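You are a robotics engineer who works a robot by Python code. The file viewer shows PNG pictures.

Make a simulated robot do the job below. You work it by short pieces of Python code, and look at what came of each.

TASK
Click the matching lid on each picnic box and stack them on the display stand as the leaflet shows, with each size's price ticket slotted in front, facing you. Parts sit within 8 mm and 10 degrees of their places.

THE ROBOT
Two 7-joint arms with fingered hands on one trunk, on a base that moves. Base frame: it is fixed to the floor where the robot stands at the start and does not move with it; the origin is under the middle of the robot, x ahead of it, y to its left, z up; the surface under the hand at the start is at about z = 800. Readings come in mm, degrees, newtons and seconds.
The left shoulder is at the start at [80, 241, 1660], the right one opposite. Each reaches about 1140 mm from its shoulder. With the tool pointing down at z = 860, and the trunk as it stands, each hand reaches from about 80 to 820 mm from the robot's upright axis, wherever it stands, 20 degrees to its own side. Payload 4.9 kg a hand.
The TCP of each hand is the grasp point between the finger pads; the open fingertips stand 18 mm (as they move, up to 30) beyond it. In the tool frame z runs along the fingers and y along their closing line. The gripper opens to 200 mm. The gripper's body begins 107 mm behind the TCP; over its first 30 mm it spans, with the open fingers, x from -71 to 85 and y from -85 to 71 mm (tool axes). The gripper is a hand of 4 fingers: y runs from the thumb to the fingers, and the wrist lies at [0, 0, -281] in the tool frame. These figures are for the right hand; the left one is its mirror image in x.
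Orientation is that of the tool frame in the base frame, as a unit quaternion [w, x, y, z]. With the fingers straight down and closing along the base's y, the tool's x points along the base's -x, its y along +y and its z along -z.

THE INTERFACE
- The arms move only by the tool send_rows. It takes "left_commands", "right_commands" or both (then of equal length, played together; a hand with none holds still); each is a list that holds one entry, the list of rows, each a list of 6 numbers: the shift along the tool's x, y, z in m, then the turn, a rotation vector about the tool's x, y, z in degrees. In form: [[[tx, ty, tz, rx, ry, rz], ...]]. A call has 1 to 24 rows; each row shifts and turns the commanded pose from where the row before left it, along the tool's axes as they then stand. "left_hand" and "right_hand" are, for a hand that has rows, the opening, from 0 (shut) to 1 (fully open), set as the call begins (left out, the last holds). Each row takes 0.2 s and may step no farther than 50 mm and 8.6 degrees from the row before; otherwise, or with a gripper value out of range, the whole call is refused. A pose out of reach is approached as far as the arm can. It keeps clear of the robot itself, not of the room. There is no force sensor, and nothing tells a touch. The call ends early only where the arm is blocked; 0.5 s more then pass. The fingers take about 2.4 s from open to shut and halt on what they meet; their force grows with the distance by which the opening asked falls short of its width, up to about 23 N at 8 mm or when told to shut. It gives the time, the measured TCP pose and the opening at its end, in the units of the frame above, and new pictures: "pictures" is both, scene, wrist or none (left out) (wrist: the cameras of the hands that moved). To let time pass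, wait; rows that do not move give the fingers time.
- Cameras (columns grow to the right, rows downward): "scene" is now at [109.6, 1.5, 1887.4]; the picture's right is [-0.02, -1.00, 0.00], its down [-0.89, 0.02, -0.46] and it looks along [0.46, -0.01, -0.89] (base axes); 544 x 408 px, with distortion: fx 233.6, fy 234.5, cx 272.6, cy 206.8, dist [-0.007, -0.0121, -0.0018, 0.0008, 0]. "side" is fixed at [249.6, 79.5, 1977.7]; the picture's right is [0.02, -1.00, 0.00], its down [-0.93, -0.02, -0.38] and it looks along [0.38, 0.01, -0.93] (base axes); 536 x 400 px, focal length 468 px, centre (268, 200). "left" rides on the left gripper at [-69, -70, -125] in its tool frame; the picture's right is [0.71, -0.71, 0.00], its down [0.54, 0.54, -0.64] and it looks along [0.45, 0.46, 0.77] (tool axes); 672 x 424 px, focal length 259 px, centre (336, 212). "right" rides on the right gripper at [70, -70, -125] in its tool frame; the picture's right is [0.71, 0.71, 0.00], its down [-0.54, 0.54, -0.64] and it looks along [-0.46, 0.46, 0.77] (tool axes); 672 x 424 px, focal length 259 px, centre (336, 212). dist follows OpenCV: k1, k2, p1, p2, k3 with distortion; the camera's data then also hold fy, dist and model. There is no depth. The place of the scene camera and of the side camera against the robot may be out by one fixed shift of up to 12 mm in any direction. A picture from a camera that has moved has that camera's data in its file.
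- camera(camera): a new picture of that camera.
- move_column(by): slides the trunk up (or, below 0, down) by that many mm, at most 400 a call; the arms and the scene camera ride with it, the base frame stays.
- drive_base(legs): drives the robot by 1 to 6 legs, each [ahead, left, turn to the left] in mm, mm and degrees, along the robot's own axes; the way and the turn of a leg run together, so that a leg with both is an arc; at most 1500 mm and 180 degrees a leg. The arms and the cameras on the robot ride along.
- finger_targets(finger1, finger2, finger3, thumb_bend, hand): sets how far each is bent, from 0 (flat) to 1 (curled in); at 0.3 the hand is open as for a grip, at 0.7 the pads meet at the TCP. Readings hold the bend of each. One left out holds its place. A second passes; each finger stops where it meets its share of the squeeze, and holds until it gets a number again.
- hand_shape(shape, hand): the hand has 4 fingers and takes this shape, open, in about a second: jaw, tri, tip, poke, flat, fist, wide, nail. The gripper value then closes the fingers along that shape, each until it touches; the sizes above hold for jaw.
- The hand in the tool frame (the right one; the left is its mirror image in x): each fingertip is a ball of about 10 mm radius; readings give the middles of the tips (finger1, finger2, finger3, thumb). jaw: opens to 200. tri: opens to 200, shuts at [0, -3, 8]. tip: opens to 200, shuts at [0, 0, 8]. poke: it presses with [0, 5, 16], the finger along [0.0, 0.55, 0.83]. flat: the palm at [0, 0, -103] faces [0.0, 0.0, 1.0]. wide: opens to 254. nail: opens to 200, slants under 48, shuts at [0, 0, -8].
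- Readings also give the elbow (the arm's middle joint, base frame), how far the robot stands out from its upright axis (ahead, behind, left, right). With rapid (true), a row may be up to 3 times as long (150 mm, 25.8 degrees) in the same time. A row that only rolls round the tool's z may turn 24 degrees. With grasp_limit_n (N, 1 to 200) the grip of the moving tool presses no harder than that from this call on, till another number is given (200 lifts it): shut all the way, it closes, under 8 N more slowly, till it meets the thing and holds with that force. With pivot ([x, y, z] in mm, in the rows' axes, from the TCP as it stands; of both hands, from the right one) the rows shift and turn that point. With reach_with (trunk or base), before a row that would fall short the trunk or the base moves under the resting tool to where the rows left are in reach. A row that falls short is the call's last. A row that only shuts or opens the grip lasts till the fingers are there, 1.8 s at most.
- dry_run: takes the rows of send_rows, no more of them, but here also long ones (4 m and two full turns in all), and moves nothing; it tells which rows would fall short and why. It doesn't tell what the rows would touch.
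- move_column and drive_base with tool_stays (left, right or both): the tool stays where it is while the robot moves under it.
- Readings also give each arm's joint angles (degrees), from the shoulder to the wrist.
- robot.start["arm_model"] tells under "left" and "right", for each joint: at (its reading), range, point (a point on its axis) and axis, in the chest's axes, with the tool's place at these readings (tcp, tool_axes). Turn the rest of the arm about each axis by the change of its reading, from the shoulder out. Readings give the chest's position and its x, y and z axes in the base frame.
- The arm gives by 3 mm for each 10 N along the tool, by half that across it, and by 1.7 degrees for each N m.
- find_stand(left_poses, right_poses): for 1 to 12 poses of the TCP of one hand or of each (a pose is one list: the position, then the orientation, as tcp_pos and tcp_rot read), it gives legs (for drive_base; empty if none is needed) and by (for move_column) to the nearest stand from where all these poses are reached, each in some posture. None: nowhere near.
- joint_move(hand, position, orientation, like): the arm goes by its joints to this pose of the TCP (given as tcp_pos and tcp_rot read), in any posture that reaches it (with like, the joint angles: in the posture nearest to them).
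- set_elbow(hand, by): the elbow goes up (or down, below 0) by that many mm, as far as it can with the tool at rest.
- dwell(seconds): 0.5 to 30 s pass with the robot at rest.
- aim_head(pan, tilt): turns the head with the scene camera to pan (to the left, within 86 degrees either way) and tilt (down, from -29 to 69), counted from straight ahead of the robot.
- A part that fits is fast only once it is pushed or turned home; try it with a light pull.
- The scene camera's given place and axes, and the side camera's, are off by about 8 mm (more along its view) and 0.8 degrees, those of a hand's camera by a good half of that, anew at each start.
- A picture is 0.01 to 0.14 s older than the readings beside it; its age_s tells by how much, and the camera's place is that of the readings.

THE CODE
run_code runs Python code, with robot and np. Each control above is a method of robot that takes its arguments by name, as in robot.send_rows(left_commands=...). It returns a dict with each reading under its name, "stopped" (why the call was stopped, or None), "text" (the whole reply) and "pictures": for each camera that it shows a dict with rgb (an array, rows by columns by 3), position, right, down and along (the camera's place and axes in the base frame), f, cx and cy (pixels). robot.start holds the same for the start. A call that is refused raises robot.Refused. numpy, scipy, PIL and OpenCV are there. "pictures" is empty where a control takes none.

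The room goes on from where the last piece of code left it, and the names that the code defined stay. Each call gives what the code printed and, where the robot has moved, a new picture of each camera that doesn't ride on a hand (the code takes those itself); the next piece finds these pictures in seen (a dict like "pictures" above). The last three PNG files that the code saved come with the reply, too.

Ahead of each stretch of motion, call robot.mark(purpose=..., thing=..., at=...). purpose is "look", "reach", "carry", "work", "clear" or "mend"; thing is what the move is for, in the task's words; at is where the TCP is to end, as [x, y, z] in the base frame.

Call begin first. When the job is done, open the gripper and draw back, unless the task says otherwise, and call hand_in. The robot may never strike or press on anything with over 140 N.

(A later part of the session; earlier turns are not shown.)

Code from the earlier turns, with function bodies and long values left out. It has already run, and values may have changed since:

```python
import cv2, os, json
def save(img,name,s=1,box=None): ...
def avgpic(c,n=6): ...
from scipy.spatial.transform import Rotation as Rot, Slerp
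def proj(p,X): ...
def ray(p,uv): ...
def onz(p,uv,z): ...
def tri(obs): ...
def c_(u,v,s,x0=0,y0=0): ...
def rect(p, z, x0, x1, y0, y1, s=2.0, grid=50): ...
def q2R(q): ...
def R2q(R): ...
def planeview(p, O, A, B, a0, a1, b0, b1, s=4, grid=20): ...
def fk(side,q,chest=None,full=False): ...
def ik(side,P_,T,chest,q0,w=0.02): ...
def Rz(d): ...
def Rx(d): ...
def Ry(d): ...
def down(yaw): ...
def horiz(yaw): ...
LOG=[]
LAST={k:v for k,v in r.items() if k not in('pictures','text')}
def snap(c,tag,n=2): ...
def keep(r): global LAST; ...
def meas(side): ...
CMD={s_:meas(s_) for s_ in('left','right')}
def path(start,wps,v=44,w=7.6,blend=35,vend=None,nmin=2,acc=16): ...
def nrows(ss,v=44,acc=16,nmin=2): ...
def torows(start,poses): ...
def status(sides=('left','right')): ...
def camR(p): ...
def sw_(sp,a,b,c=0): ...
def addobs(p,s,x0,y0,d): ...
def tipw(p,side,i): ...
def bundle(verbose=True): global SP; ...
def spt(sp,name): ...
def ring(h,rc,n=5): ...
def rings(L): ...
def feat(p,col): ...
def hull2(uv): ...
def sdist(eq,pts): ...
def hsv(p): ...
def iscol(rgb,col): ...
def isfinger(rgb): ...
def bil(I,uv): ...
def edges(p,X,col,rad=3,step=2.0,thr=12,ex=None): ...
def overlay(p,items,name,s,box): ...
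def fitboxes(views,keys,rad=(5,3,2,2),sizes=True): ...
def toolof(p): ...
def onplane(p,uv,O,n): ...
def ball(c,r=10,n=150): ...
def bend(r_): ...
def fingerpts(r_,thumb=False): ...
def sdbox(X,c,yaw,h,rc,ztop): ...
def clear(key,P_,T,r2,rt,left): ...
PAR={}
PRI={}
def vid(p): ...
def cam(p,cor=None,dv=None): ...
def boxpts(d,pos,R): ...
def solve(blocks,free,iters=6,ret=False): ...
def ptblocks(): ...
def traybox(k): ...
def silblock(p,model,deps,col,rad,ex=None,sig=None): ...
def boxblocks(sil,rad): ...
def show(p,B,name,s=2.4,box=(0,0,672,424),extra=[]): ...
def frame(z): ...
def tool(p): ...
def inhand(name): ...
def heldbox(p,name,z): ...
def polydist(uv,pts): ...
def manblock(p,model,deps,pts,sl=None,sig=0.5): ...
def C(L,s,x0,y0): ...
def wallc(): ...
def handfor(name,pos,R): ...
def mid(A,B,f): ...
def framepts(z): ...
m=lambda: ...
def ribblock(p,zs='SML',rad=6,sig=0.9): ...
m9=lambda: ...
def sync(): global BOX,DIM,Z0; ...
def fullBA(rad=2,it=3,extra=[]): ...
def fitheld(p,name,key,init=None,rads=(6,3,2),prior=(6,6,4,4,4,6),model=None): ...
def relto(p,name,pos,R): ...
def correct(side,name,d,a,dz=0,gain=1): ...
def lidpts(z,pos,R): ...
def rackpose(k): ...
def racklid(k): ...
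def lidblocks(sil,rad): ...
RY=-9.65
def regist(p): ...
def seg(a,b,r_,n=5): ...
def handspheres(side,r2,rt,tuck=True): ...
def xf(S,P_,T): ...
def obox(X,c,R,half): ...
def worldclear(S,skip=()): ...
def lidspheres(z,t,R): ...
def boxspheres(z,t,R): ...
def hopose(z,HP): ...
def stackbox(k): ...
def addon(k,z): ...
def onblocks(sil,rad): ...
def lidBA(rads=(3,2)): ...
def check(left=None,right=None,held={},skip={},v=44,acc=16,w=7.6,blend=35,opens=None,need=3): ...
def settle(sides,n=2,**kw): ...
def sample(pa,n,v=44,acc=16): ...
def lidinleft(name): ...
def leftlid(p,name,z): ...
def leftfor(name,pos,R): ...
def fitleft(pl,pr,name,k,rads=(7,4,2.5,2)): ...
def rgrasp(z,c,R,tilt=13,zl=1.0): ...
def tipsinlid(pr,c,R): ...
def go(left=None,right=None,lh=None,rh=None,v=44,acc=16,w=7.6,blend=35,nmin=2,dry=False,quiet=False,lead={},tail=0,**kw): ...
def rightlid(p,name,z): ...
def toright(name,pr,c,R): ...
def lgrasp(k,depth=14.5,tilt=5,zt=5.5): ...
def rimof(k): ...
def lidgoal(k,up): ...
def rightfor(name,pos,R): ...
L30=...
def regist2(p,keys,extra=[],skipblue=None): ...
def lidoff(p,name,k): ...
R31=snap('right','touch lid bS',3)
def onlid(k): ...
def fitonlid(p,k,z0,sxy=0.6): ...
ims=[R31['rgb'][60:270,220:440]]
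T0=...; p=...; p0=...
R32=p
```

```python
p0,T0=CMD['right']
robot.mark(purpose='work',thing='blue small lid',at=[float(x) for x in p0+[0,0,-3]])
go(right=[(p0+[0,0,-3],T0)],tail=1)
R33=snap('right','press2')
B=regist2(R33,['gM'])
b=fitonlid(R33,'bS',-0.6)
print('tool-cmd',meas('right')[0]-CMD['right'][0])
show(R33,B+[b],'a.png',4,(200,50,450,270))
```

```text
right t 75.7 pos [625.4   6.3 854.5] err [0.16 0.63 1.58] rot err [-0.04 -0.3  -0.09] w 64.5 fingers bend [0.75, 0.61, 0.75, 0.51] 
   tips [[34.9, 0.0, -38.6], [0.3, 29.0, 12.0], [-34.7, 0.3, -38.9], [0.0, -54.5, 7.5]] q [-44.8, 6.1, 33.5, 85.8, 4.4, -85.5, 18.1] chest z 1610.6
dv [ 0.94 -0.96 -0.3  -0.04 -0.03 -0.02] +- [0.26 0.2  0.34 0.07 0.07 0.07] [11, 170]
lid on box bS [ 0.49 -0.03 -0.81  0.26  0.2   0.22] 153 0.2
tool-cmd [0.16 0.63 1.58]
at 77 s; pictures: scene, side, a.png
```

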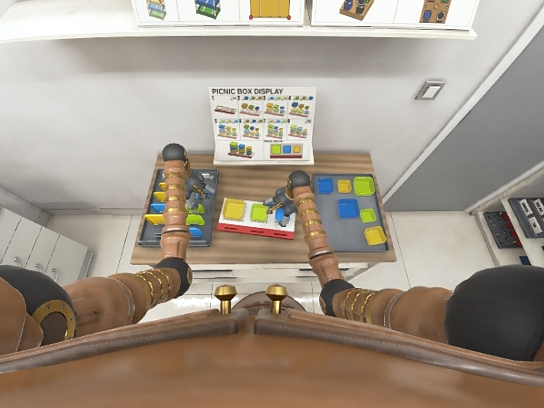

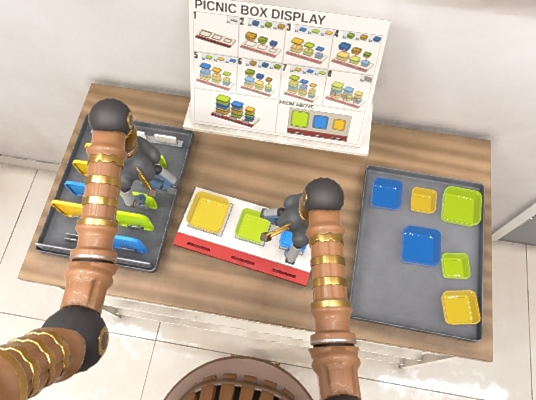

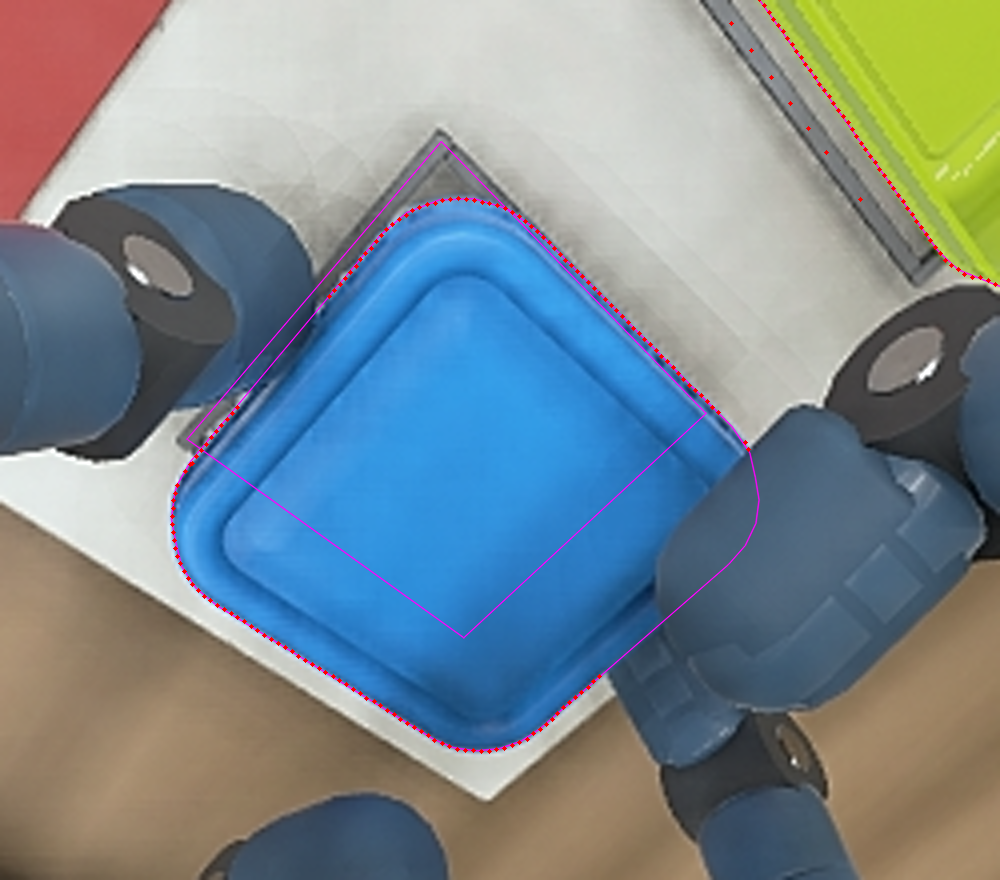

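```python
x=PAR['ol_bS']; c=x[:3]; R=Rz(x[3]-90)
_=tipsinlid(R33,c,R)
p0,T0=CMD['right']
robot.mark(purpose='work',thing='blue small lid (light pull)',at=[float(x) for x in p0+[0,0,10]])
go(right=[(p0+[0,0,10],T0)],tail=1,nmin=2)
R34=snap('right','pull')
B=regist2(R34,['gM'])
b=fitonlid(R34,'bS',5)
print('tool-cmd',meas('right')[0]-CMD['right'][0])
S34=snap('side','pull'); C34=snap('scene','pull')
show(R34,B+[b],'a.png',4,(200,50,450,270))
save(S34['rgb'],'b.png',8,(250,200,330,280))
```

```text
lid in right [  0.67 -14.6    5.59] [ 2.44 -8.92 -0.23] tips in lid [array([-0.31, 43.84, -4.55]), array([  0.08, -39.78,  -3.67])]
right t 77.6 pos [625.7   6.9 861.9] err [ 0.46  1.23 -1.02] rot err [-0.02 -0.14  0.01] w 65.0 fingers bend [0.75, 0.61, 0.75, 0.51] 
   tips [[34.9, 0.0, -38.6], [0.1, 29.7, 11.5], [-34.7, 0.3, -38.9], [-0.2, -54.2, 8.0]] q [-44.8, 5.8, 33.3, 87.0, 4.5, -86.5, 18.3] chest z 1610.9
dv [ 1.15 -0.63 -0.05 -0.03 -0.05 -0.03] +- [0.26 0.21 0.34 0.07 0.07 0.07] [14, 163]
lid on box bS [-0.38 -0.73  6.69  0.15  0.21  0.  ] 153 0.01
tool-cmd [ 0.46  1.23 -1.02]
at 78 s; pictures: scene, side, a.png, b.png
```

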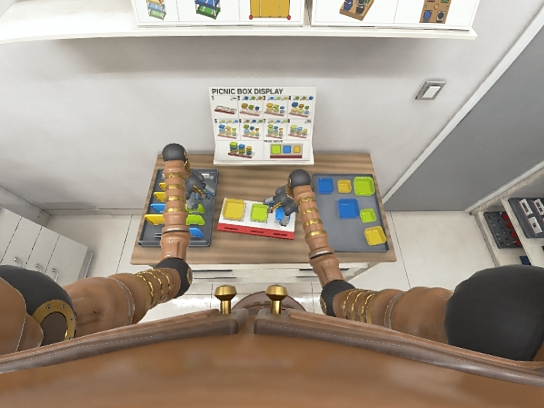

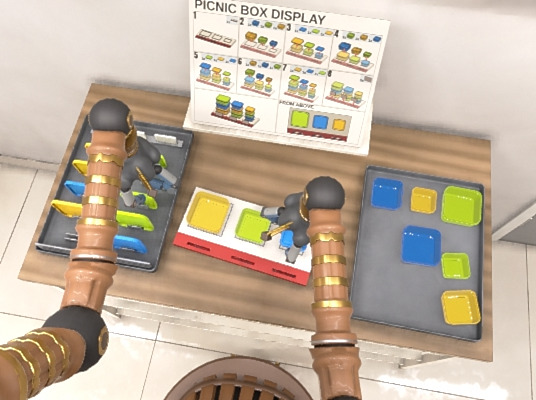

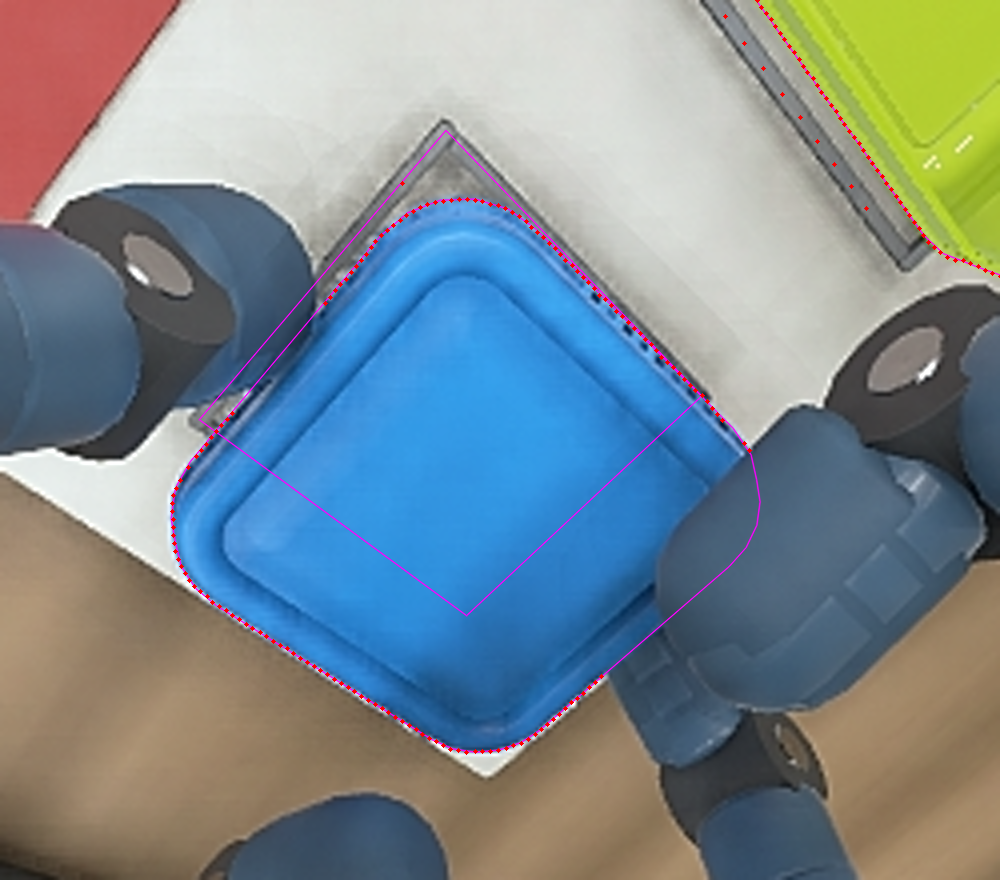

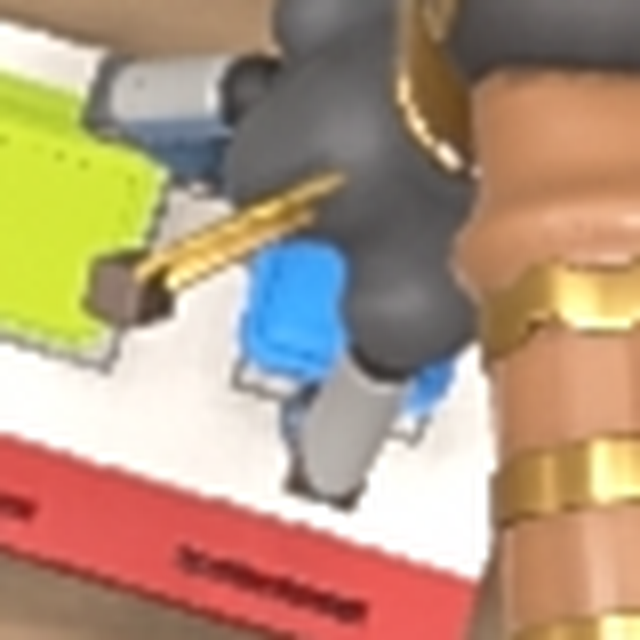

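```python
x=PAR['on_bS']; l=PAR['ol_bS']
stay=stackbox('bS'); came=boxpts(PAR['dim_S'],np.r_[l[:2],x[2]+7.5],Rz(x[3]))
S34b=snap('side','pull',8)
overlay(S34b,[('hull',stay)],'a.png',14,(270,220,320,270))
overlay(S34b,[('hull',came)],'b.png',14,(270,220,320,270))
overlay(R34,[('hull',stay),('hull',came)],'c.png',6,(230,80,400,250))
```

```text
at 78 s; pictures: a.png, b.png, c.png
```

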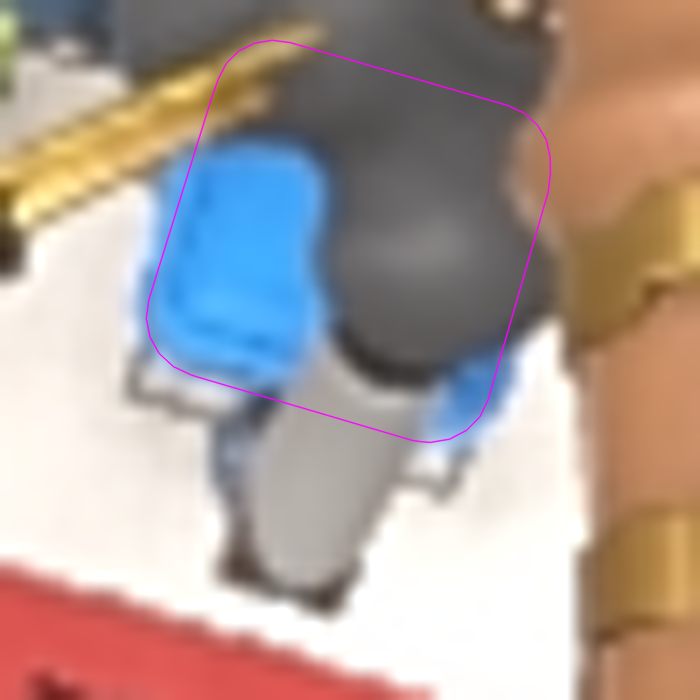

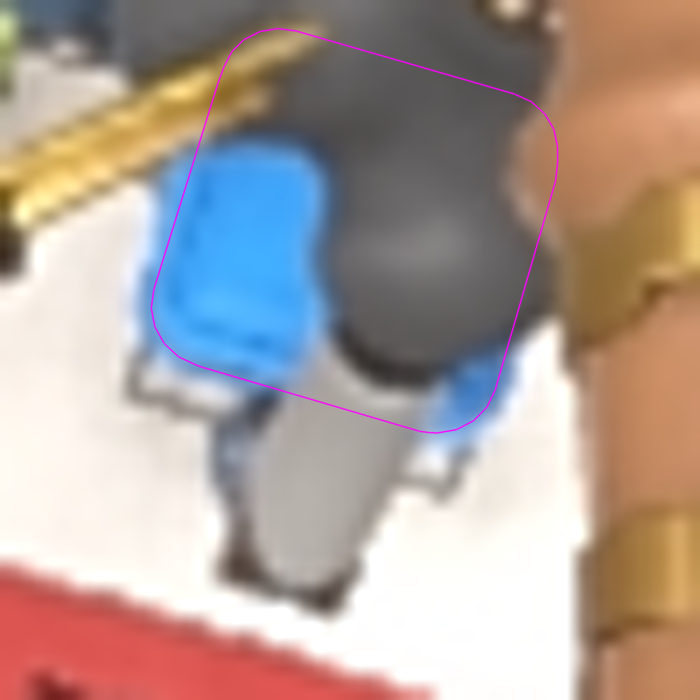

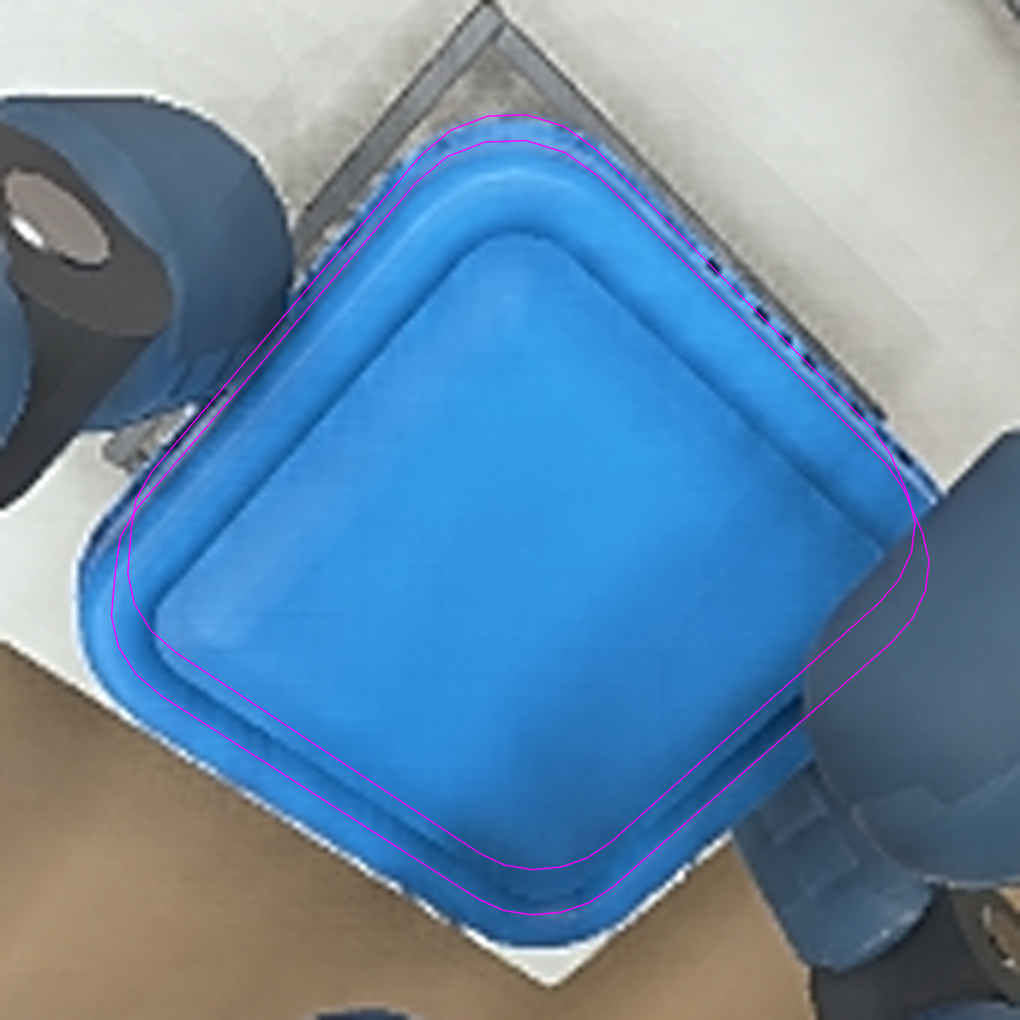

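```python
sides=[(i,p['tag'],p['r']['time_s']) for i,p in enumerate(LOG) if p['cam']=='side']; print(sides)
x=PAR['on_bS']; Rb=Rz(x[3])
def prof(p,b):
    a=np.arange(-42,-14,1.0)
    X=np.array([x[:3]+Rb@[ai,b,0] for ai in a]); uv=proj(cam(p),X)
    I=p['rgb'].astype(np.float32); col=bil(I,uv[None])[0]; return a,col
for i,t,tt in sides[-6:]:
    p=LOG[i]
    for b in (12,17):
        a,col=prof(p,b); print(i,t,b,np.round(col[:,2]-col[:,0]).astype(int)[8:26])
print(a[8:26])
ims=[cv2.resize(LOG[i]['rgb'][225:265,272:318],None,fx=10,fy=10,interpolation=cv2.INTER_CUBIC) for i,_,_ in sides[-4:]]
save(np.vstack([np.hstack(ims[:2]),np.hstack(ims[2:])]),'a.png')
ims=[cv2.resize(p['rgb'][85:165,250:380],None,fx=9,fy=9,interpolation=cv2.INTER_CUBIC) for p in(R33,R34)]
save(np.vstack(ims),'b.png')
```

```text
[(2, 'start', 0.0), (6, 'afterdrive', 3.5), (9, 'curl', 5.4), (12, 'overS', 7.9), (17, 'prebS', 15.3), (20, 'liftbS', 18.8), (23, 'preplace bS', 21.2), (27, 'pre gM', 28.3), (39, 'standby', 52.2), (44, 'ho bS', 58.9), (62, 'pull', 77.6), (64, 'pull', 77.6)]
23 preplace bS 12 [-2 -2 -2 -2 -2 -2 -2 -2 -2 -3 -3 -3 -4 -4 -3 -3 -3 -2]
23 preplace bS 17 [-2 -2 -2 -2 -2 -2 -2 -2 -2  0  2  4  9 13 17 24 28 33]
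27 pre gM 12 [ -4  -8  -7  -4  -1   4  12  19  34  49  64  76  87  94  94  95 103 114]
27 pre gM 17 [ -6  -8  -9  -9  -5  -1   7  21  33  50  66  81  94 105 116 122 128 134]
39 standby 12 [ -98  -98  -98  -98  -98  -98  -98  -99 -100 -100 -101 -101 -102 -102 -102 -101 -101 -101]
39 standby 17 [-102 -102 -102 -102 -102 -103 -103 -103 -103 -103 -103 -103 -103 -103 -103 -103 -103 -104]
44 ho bS 12 [ -99  -99  -99  -98  -98  -98  -99  -99 -100 -100 -100 -101 -102 -102 -102 -102 -102 -102]
44 ho bS 17 [-101 -102 -102 -102 -102 -102 -102 -103 -103 -103 -103 -103 -103 -103 -103 -104 -104 -104]
62 pull 12 [ 16  15  13  12  11  15  20  27  43  58  75  95 113 131 145 159 167 172]
62 pull 17 [ -8  -7  -7  -7  -4  -1   6  19  32  52  74  95 116 134 152 161 170 176]
64 pull 12 [ 16  15  13  12  11  14  20  26  42  59  76  96 115 133 146 160 168 173]
64 pull 17 [ -8  -7  -7  -7  -4  -2   6  19  32  52  74  95 116 135 153 162 171 177]
[-34. -33. -32. -31. -30. -29. -28. -27. -26. -25. -24. -23. -22. -21. -20. -19. -18. -17.]
at 78 s; pictures: a.png, b.png
```

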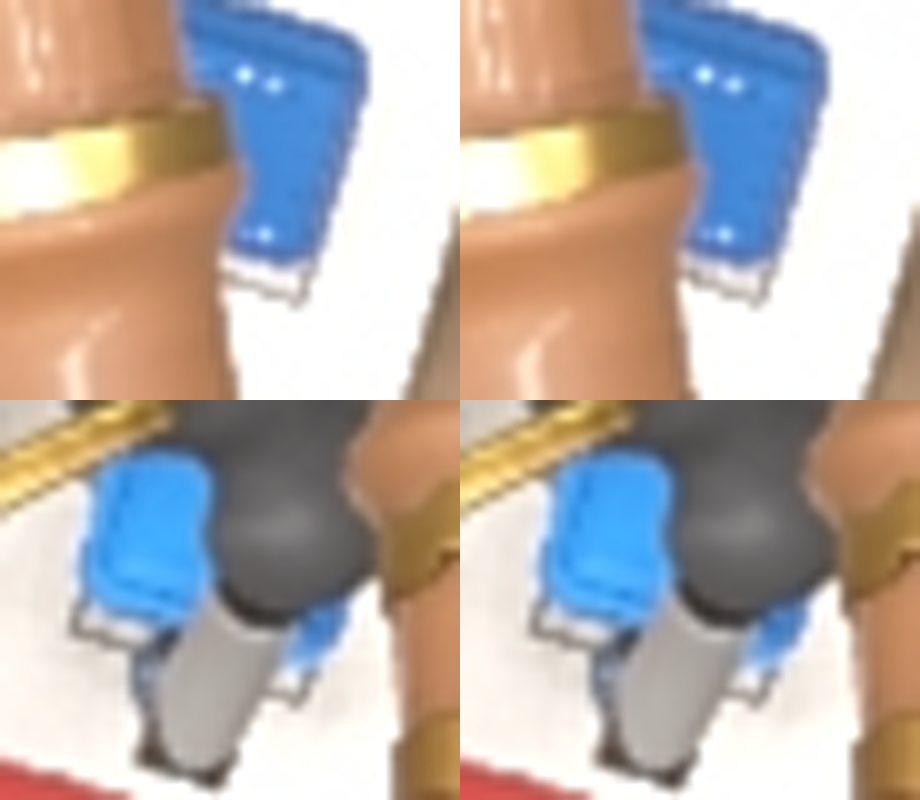

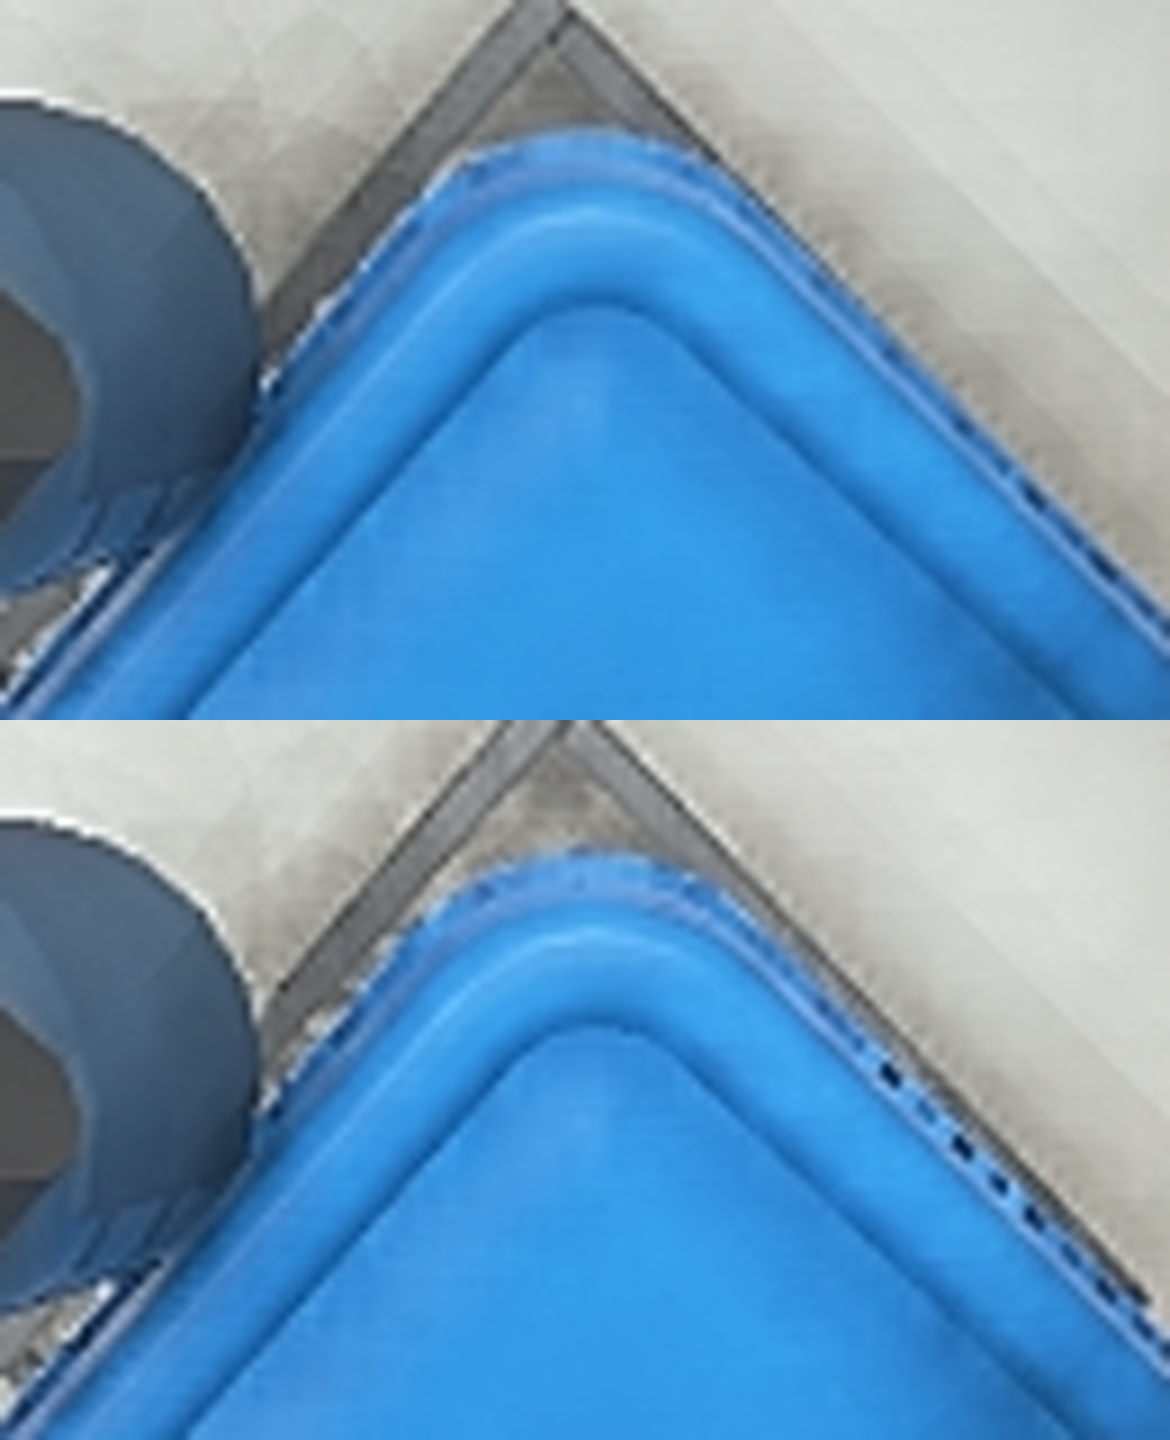

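```python
np.set_printoptions(linewidth=200)
for i in (27,39,44,64):
    p=LOG[i]
    for b in (-20,-16,14,18,22):
        a,col=prof(p,b); print(i,b,np.round(col[:,0]).astype(int)[6:27])
print(a[6:27])
for nm,X in (('stay',stay),('came',came),('lid',onlid('bS'))):
    c=cam(LOG[64]); G=np.array([onz(c,u,x[2]) for u in proj(c,X)]); G=(G-x[:3])@Rb; print(nm,G[:,0].min())
```

```text
27 -20 [247 231 211 208 213 222 233 240 236 211 181 152 122  97  90  88  86  88  87  85  79]
27 -16 [255 253 232 213 205 222 239 243 233 222 189 153 114 106 101 102 126 151 154 127 103]
27 14 [255 239 221 210 221 233 243 244 243 218 174 134 117 105  96 116 137 151 132 112  94]
27 18 [255 255 248 232 216 219 234 246 233 213 186 153 118  95  90  88  91  89  85  82  79]
27 22 [255 250 243 232 227 225 229 239 245 238 198 158 126 105  86  79  78  76  77  79  81]
39 -20 [247 229 209 207 214 225 236 243 238 213 181 151 121  95  88  86  84  86  87  85  78]
39 -16 [254 252 231 212 206 223 242 244 230 216 184 149 111 105 100 102 126 152 154 127 103]
39 14 [195 194 193 192 192 192 192 193 194 196 199 201 205 208 211 213 214 214 212 209 205]
39 18 [195 195 194 195 196 197 199 200 204 208 212 215 218 221 220 220 218 212 208 205 202]
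39 22 [196 197 198 198 202 206 209 213 218 221 224 226 226 224 222 222 221 218 223 230 237]
44 -20 [246 228 206 203 208 217 227 234 228 201 170 143 116  93  87  86  84  85  85  83  76]
44 -16 [254 251 227 206 194 202 210 210 202 194 168 139 107 102 100 104 128 153 155 127 101]
44 14 [195 194 193 192 191 191 191 192 193 195 197 199 203 207 210 211 212 212 211 209 205]
44 18 [197 195 195 195 195 196 198 200 203 207 210 213 216 218 218 218 216 212 208 205 199]
44 22 [197 197 198 199 202 205 207 211 216 219 223 225 225 223 221 218 214 209 216 223 228]
64 -20 [203 185 166 161 162 167 168 169 167 162 155 151 150 148 150 153 155 154 153 147 124]
64 -16 [162 162 161 161 161 161 162 162 162 161 160 160 160 163 166 169 176 181 169 136 103]
64 14 [136 127 125 124 134 142 156 171 189 184 166 147 127 104  85  87  88  87  76  64  60]
64 18 [225 220 206 184 164 171 193 213 212 205 194 162 129 106 100  95  91  83  76  70  67]
64 22 [225 209 187 163 164 171 180 190 197 195 169 143 123 112 103  96  91  86  77  67  58]
[-36. -35. -34. -33. -32. -31. -30. -29. -28. -27. -26. -25. -24. -23. -22. -21. -20. -19. -18. -17. -16.]
stay -31.696767253844865
came -32.44379894084
lid -35.254211795489965
at 78 s; pictures: none, as the robot has not moved
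```

```python
B=[b for b in lidblocks([(L30,k) for k in('gM','gL','bL','yM','gS')],3) if b]
sd=solve(B,[vid(L30)],4); B=[b for b in lidblocks([(L30,k) for k in('gM','gL','bL','yM','gS')],2) if b]; sd=solve(B,[vid(L30)],4)
print(PAR[vid(L30)],sd[vid(L30)],[(len(b[0].e),np.median(np.abs(b[0]())).round(2)) for b in B])
O,T=tool(L30); print('true tool - cmd',O-CMD['left'][0],'reading-cmd',meas('left')[0]-CMD['left'][0])
Pg,Tg=lgrasp('gM')
for rt in(23.7,20,17):
    print(rt,check(left=[(Pg,Tg)],skip={'left':['lid_gM']},opens={'left':[19.2,rt],'right':[30,54]}))
c,R=rackpose('gM'); print([R.T@(O+T@np.array(LAST['left_fingertips'][i])-c) for i in(1,3)])
show(L30,B,'a.png',2)
```

```text
[ 0.4   0.28  0.6   0.03 -0.11 -0.04] [0.15 0.26 0.18 0.07 0.04 0.04] [(97, np.float64(0.22)), (84, np.float64(0.22)), (72, np.float64(0.21)), (28, np.float64(0.46)), (33, np.float64(0.22))]
true tool - cmd [ 2.77 -0.71  2.7 ] reading-cmd [ 1.18 -2.78  2.12]
3 rows {'left': (2.4, 'lid_gL', 3), 'hands': (197.5, '((72), (57))', 3)}
23.7 False
3 rows {'left': (4.3, 'lid_gL', 3), 'hands': (197.5, '((72), (57))', 3)}
20 True
3 rows {'left': (6.0, 'lid_gL', 3), 'hands': (197.5, '((72), (57))', 3)}
17 True
[array([-61.04, -25.88,  27.81]), array([-67.04, -25.26, -14.73])]
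at 78 s; pictures: a.png
```

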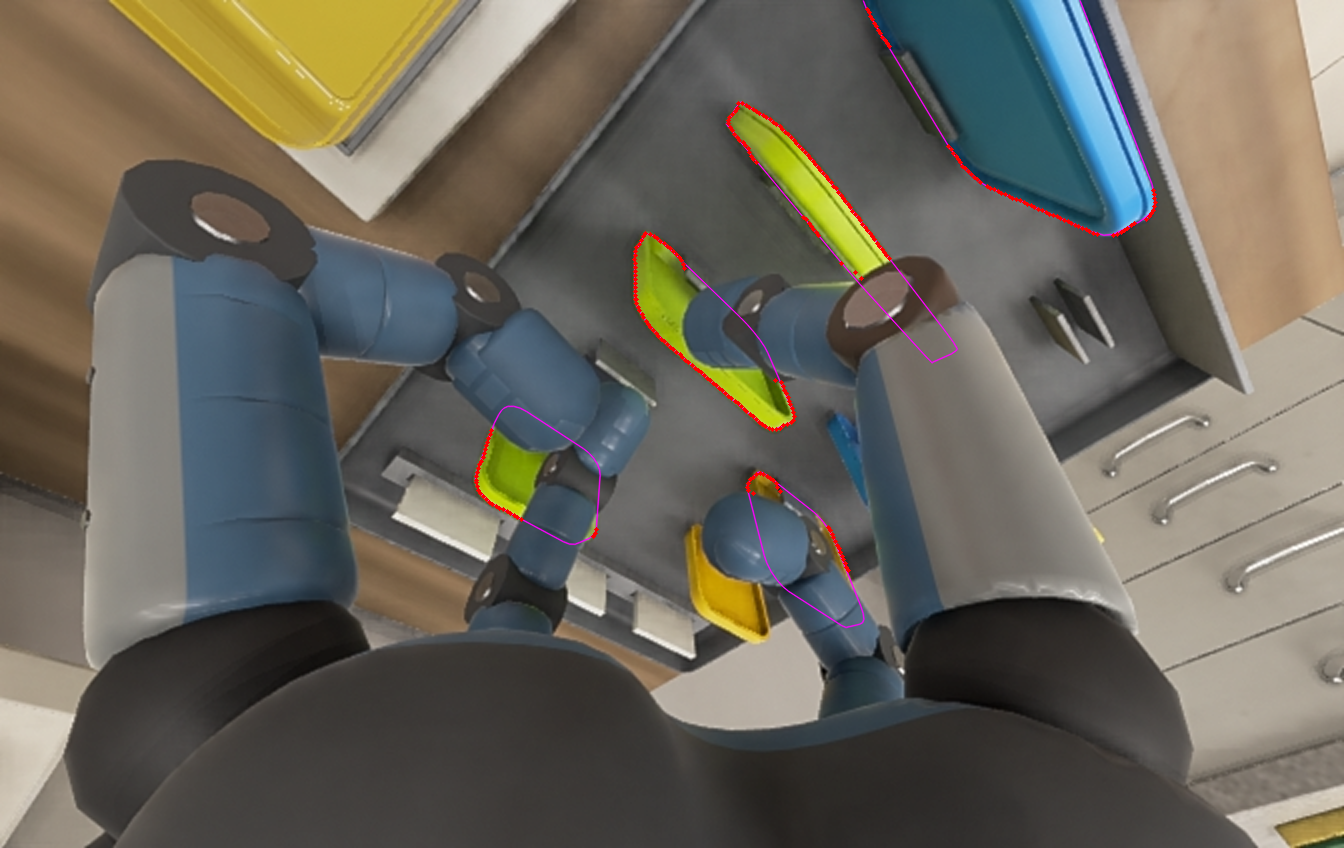

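```python
p0,T0=CMD['right']
Pg,Tg=lgrasp('gM'); Pg=Pg+Rz(RY)@[-1.3,0,0]+[0,0,-1]
pr_=p0+[0.3,0.3,-9.5]
robot.mark(purpose='work',thing='blue small lid (set back on its box)',at=[float(x) for x in pr_])
go(left=[(Pg,Tg)],right=[(pr_,T0)],tail=1)
R35=snap('right','reseat'); L35=snap('left','at gM')
B=regist2(R35,['gM']); b=fitonlid(R35,'bS',0)
if PAR['ol_bS'][2]-rimof('bS')[0][2]<1.2:
    keep(robot.finger_targets(finger2=bend(36),thumb_bend=bend(60),hand='right')); status(['right'])
show(R35,B+[b],'a.png',4,(200,50,450,270)); save(L35['rgb'],'b.png',2)
```

```text
left t 78.8 pos [714.5 391.4 880.6] err [ 0.76 -1.29  1.22] rot err [-0.06 -0.36 -0.34] w 46.5 fingers bend [0.75, 0.66, 0.75, 0.64] 
   tips [[-34.7, -0.3, -37.7], [-0.6, 19.2, 8.4], [34.2, -0.2, -39.1], [-0.2, -23.7, 6.1]] q [7.8, 11.8, 0.6, 81.4, -0.9, -97.6, -8.8] chest z 1610.9
right t 78.8 pos [626.1   5.9 851.6] err [ 0.56 -0.07 -1.82] rot err [-0.09 -0.05  0.01] w 65.4 fingers bend [0.75, 0.63, 0.75, 0.52] 
   tips [[34.9, 0.0, -38.6], [-0.3, 25.0, 10.4], [-34.7, 0.3, -38.9], [-0.2, -54.2, 8.0]] q [-44.6, 6.0, 33.3, 85.3, 4.4, -85.1, 18.0] chest z 1610.9
dv [ 0.75 -0.57 -1.05 -0.04 -0.01  0.  ] +- [0.28 0.19 0.34 0.07 0.07 0.07] [12, 167]
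lid on box bS [-1.76 -0.45  2.23 -0.39 -2.64 -5.82] 159 0.02
at 79 s; pictures: scene, side, a.png, b.png
```

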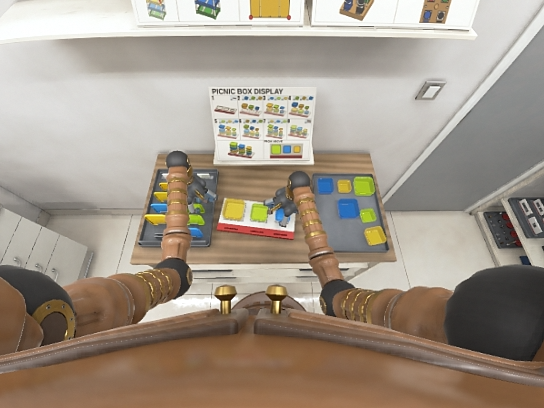

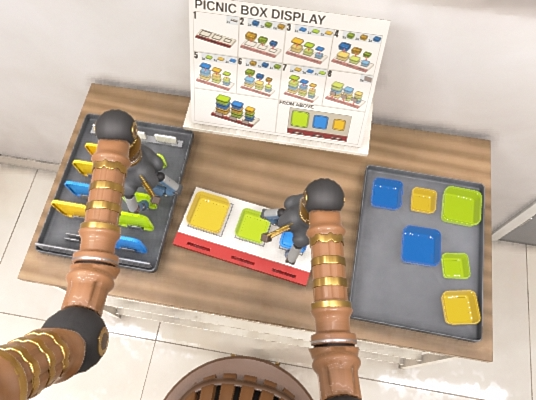

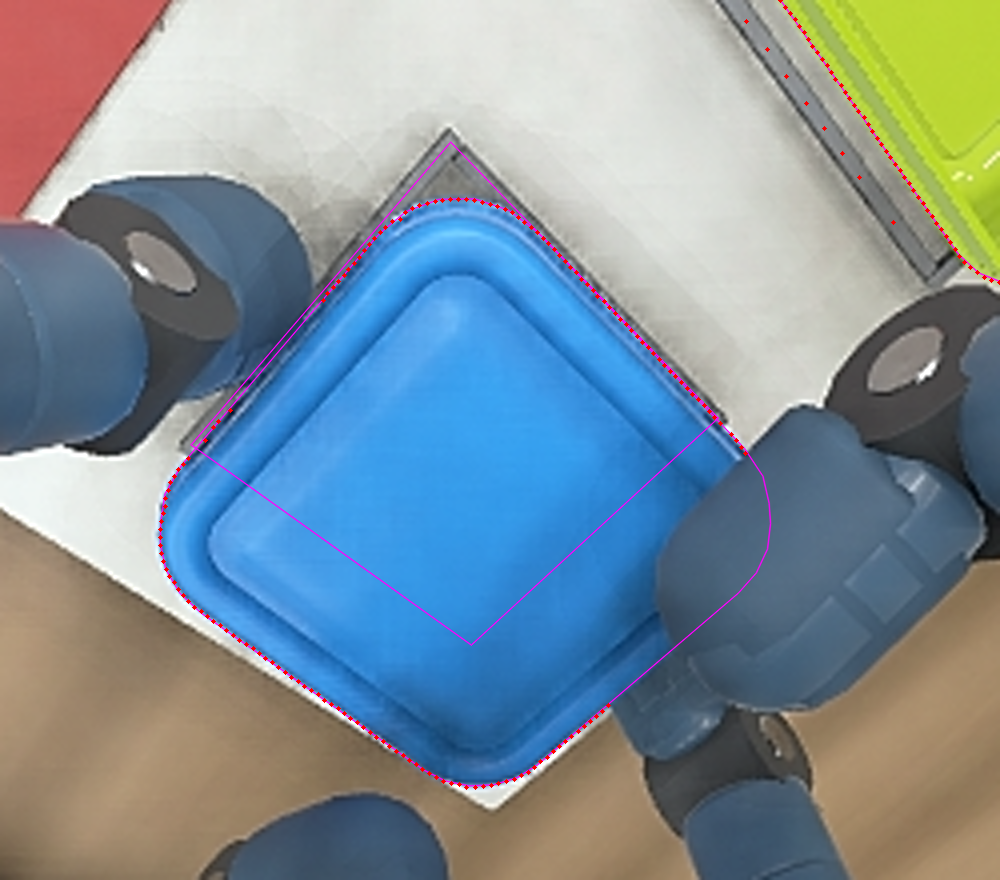

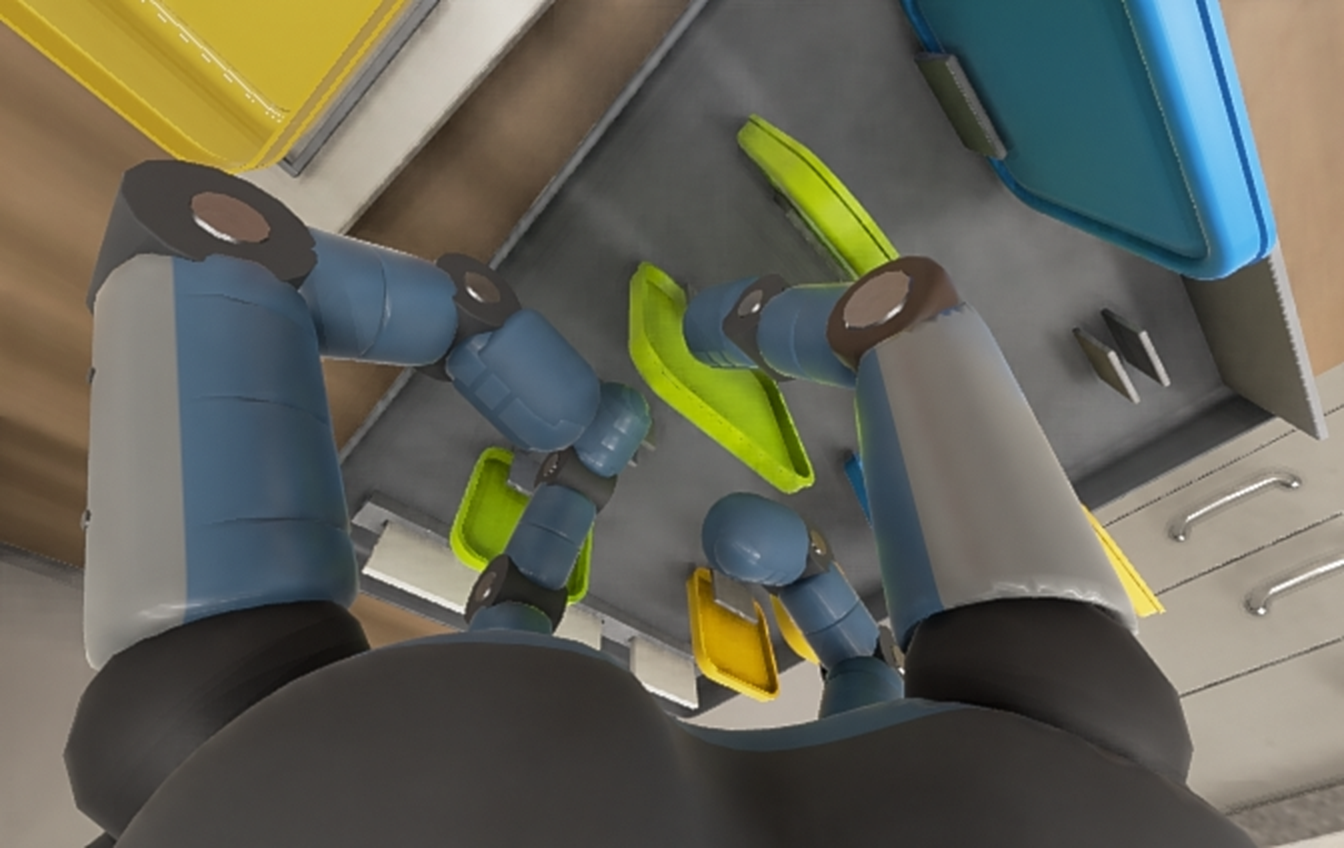

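```python
robot.mark(purpose='mend',thing='blue small lid',at=[float(x) for x in CMD['right'][0]])
keep(robot.finger_targets(finger2=bend(37),thumb_bend=bend(59),hand='right')); status(['right'])
R36=snap('right','released')
B=regist2(R36,['gM']); b=fitonlid(R36,'bS',0,sxy=1.5)
x=PAR['ol_bS']; _=tipsinlid(R36,rimof('bS')[0],Rz(rimof('bS')[1]-90))
show(R36,B+[b],'a.png',4,(200,50,450,270))
```

```text
right t 79.9 pos [626.1   6.4 851.8] err [ 0.56  0.43 -1.62] rot err [-0.18 -0.12  0.  ] w 69.1 fingers bend [0.75, 0.59, 0.75, 0.5] 
   tips [[34.9, 0.0, -38.6], [-0.4, 37.3, 9.1], [-34.7, 0.3, -38.9], [0.5, -59.6, 8.0]] q [-44.6, 6.0, 33.3, 85.4, 4.4, -85.0, 18.1] chest z 1610.9
dv [ 0.82 -0.5  -0.91 -0.04 -0.01 -0.  ] +- [0.28 0.19 0.33 0.07 0.07 0.07] [11, 164]
lid on box bS [ 0.46 -0.7  -0.16 -0.34  0.34  0.39] 171 0.04
lid in right [  1.47 -13.88   0.96] [ 2.46 -8.85  0.03] tips in lid [array([ 0.74, 51.49, -6.14]), array([ -0.25, -45.37,  -9.06])]
at 80 s; pictures: scene, side, a.png
```

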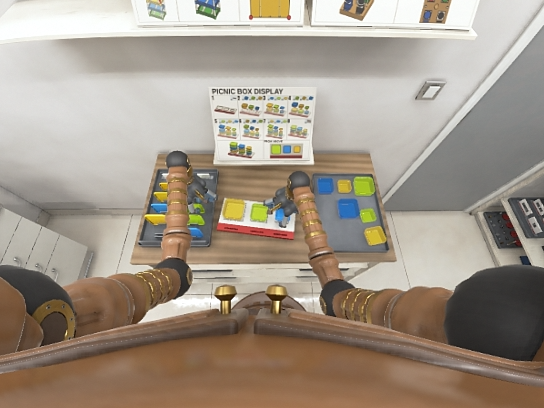

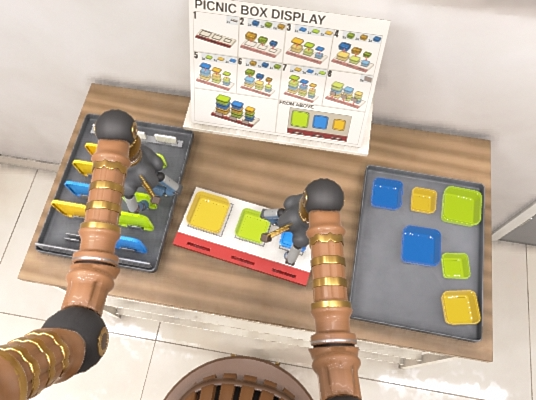

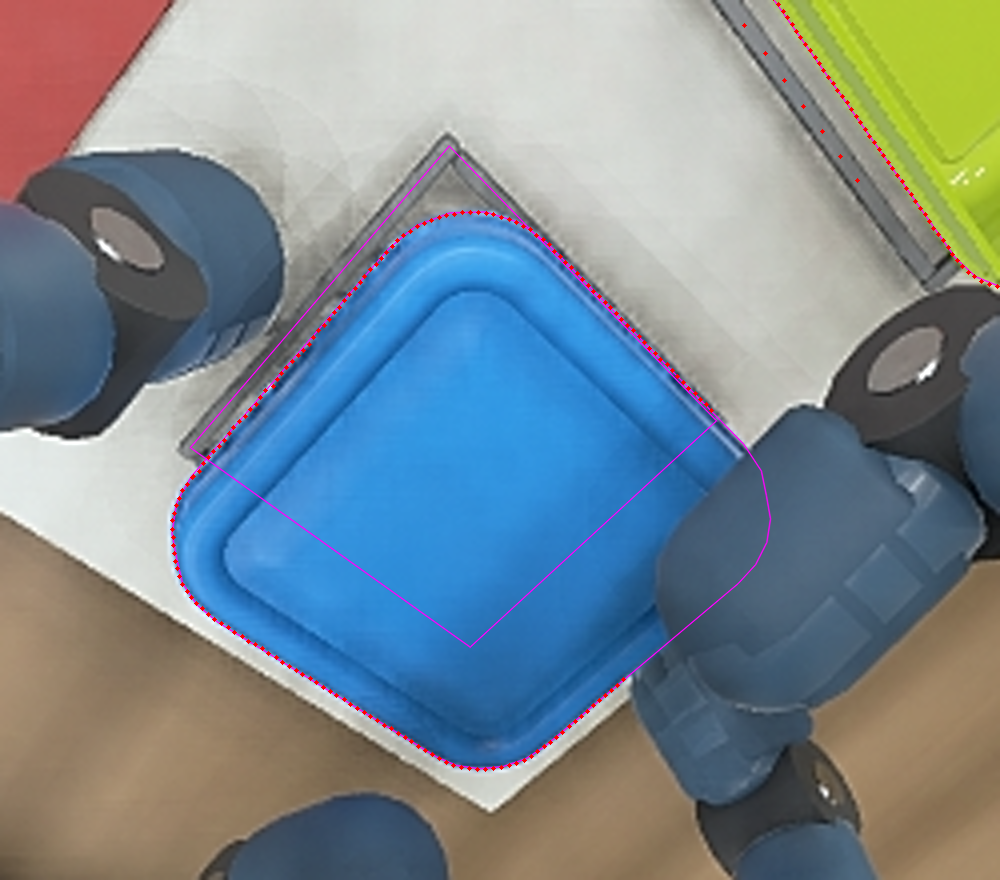

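```python
robot.mark(purpose='reach',thing='green middle lid',at=[float(x) for x in CMD['left'][0]])
keep(robot.finger_targets(finger2=0.73,thumb_bend=0.685,hand='left')); status(['left'])
c,yaw=rimof('bS'); p0,T0=CMD['right']; pl,Tl=CMD['left']
Pp=c+[0,0,27]; Tp=down(yaw)
wr=[(p0+Rz(yaw)@[-3,0,0]+[0,0,17],mid(T0,Tp,0.3)),(Pp,Tp)]
wl=[(pl+[0,0,45],Tl)]
robot.mark(purpose='work',thing='blue small lid (press home)',at=[float(x) for x in Pp])
go(left=wl,right=wr,blend=4,v=20,acc=10)
keep(robot.finger_targets(finger2=bend(27),thumb_bend=bend(27),hand='right')); status(['right'])
R37=snap('right','over lid'); L37=snap('left','lifted gM')
B=regist2(R37,['gM']); b=fitonlid(R37,'bS',0,sxy=1.0)
_=tipsinlid(R37,c,Rz(yaw-90))
show(R37,B+[b],'a.png',4,(200,50,450,270)); save(L37['rgb'],'b.png',2)
```

```text
left t 81.2 pos [714.6 391.4 880.7] err [ 0.86 -1.29  1.32] rot err [ 0.01 -0.44 -0.35] w 42.6 fingers bend [0.75, 0.72, 0.75, 0.68] 
   tips [[-34.7, -0.3, -37.7], [-0.2, 4.9, 4.8], [34.2, -0.2, -39.1], [-0.5, -13.5, 6.1]] q [7.8, 11.8, 0.6, 81.4, -0.9, -97.6, -8.8] chest z 1610.9
left t 82.5 pos [715.5 390.8 924.3] err [ 1.76 -1.89 -0.08] rot err [-0.06 -0.36 -0.34] w 41.4 fingers bend [0.75, 0.72, 0.75, 0.68] 
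   tips [[-34.7, -0.3, -37.7], [-0.6, 6.1, 5.0], [34.2, -0.2, -39.1], [-0.1, -11.0, 5.5]] q [7.7, 11.9, 0.6, 87.3, -0.9, -103.6, -8.8] chest z 1610.9
right t 82.5 pos [615.4  12.4 875.6] err [ 0.98  1.38 -0.57] rot err [-0.21 -0.3  -0.04] w 68.6 fingers bend [0.75, 0.59, 0.75, 0.5] 
   tips [[34.9, 0.0, -38.6], [-0.3, 37.3, 7.9], [-34.7, 0.3, -38.9], [0.5, -59.6, 8.0]] q [-46.1, 8.3, 30.6, 86.4, -4.4, -93.3, 22.4] chest z 1610.9
right t 84.5 pos [613.6  12.2 875.1] err [-0.82  1.18 -1.07] rot err [-0.18 -0.14 -0.04] w 42.7 fingers bend [0.75, 0.63, 0.75, 0.64] 
   tips [[34.9, 0.0, -38.6], [0.0, 26.5, 7.5], [-34.7, 0.3, -38.9], [0.0, -21.0, 3.6]] q [-46.1, 8.2, 30.6, 86.6, -4.3, -93.3, 22.4] chest z 1610.9
dv [ 1.32 -0.32  0.34 -0.02 -0.06 -0.01] +- [0.21 0.22 0.22 0.07 0.07 0.07] [150]
lid on box bS [ 0.18 -0.65 -0.3  -0.57 -0.07  0.2 ] 107 0.02
lid in right [-0.76 -2.11 26.33] [0.11 0.08 0.03] tips in lid [array([-0.8 , 28.58, 18.89]), array([ -0.78, -18.93,  22.7 ])]
at 85 s; pictures: scene, side, a.png, b.png
```

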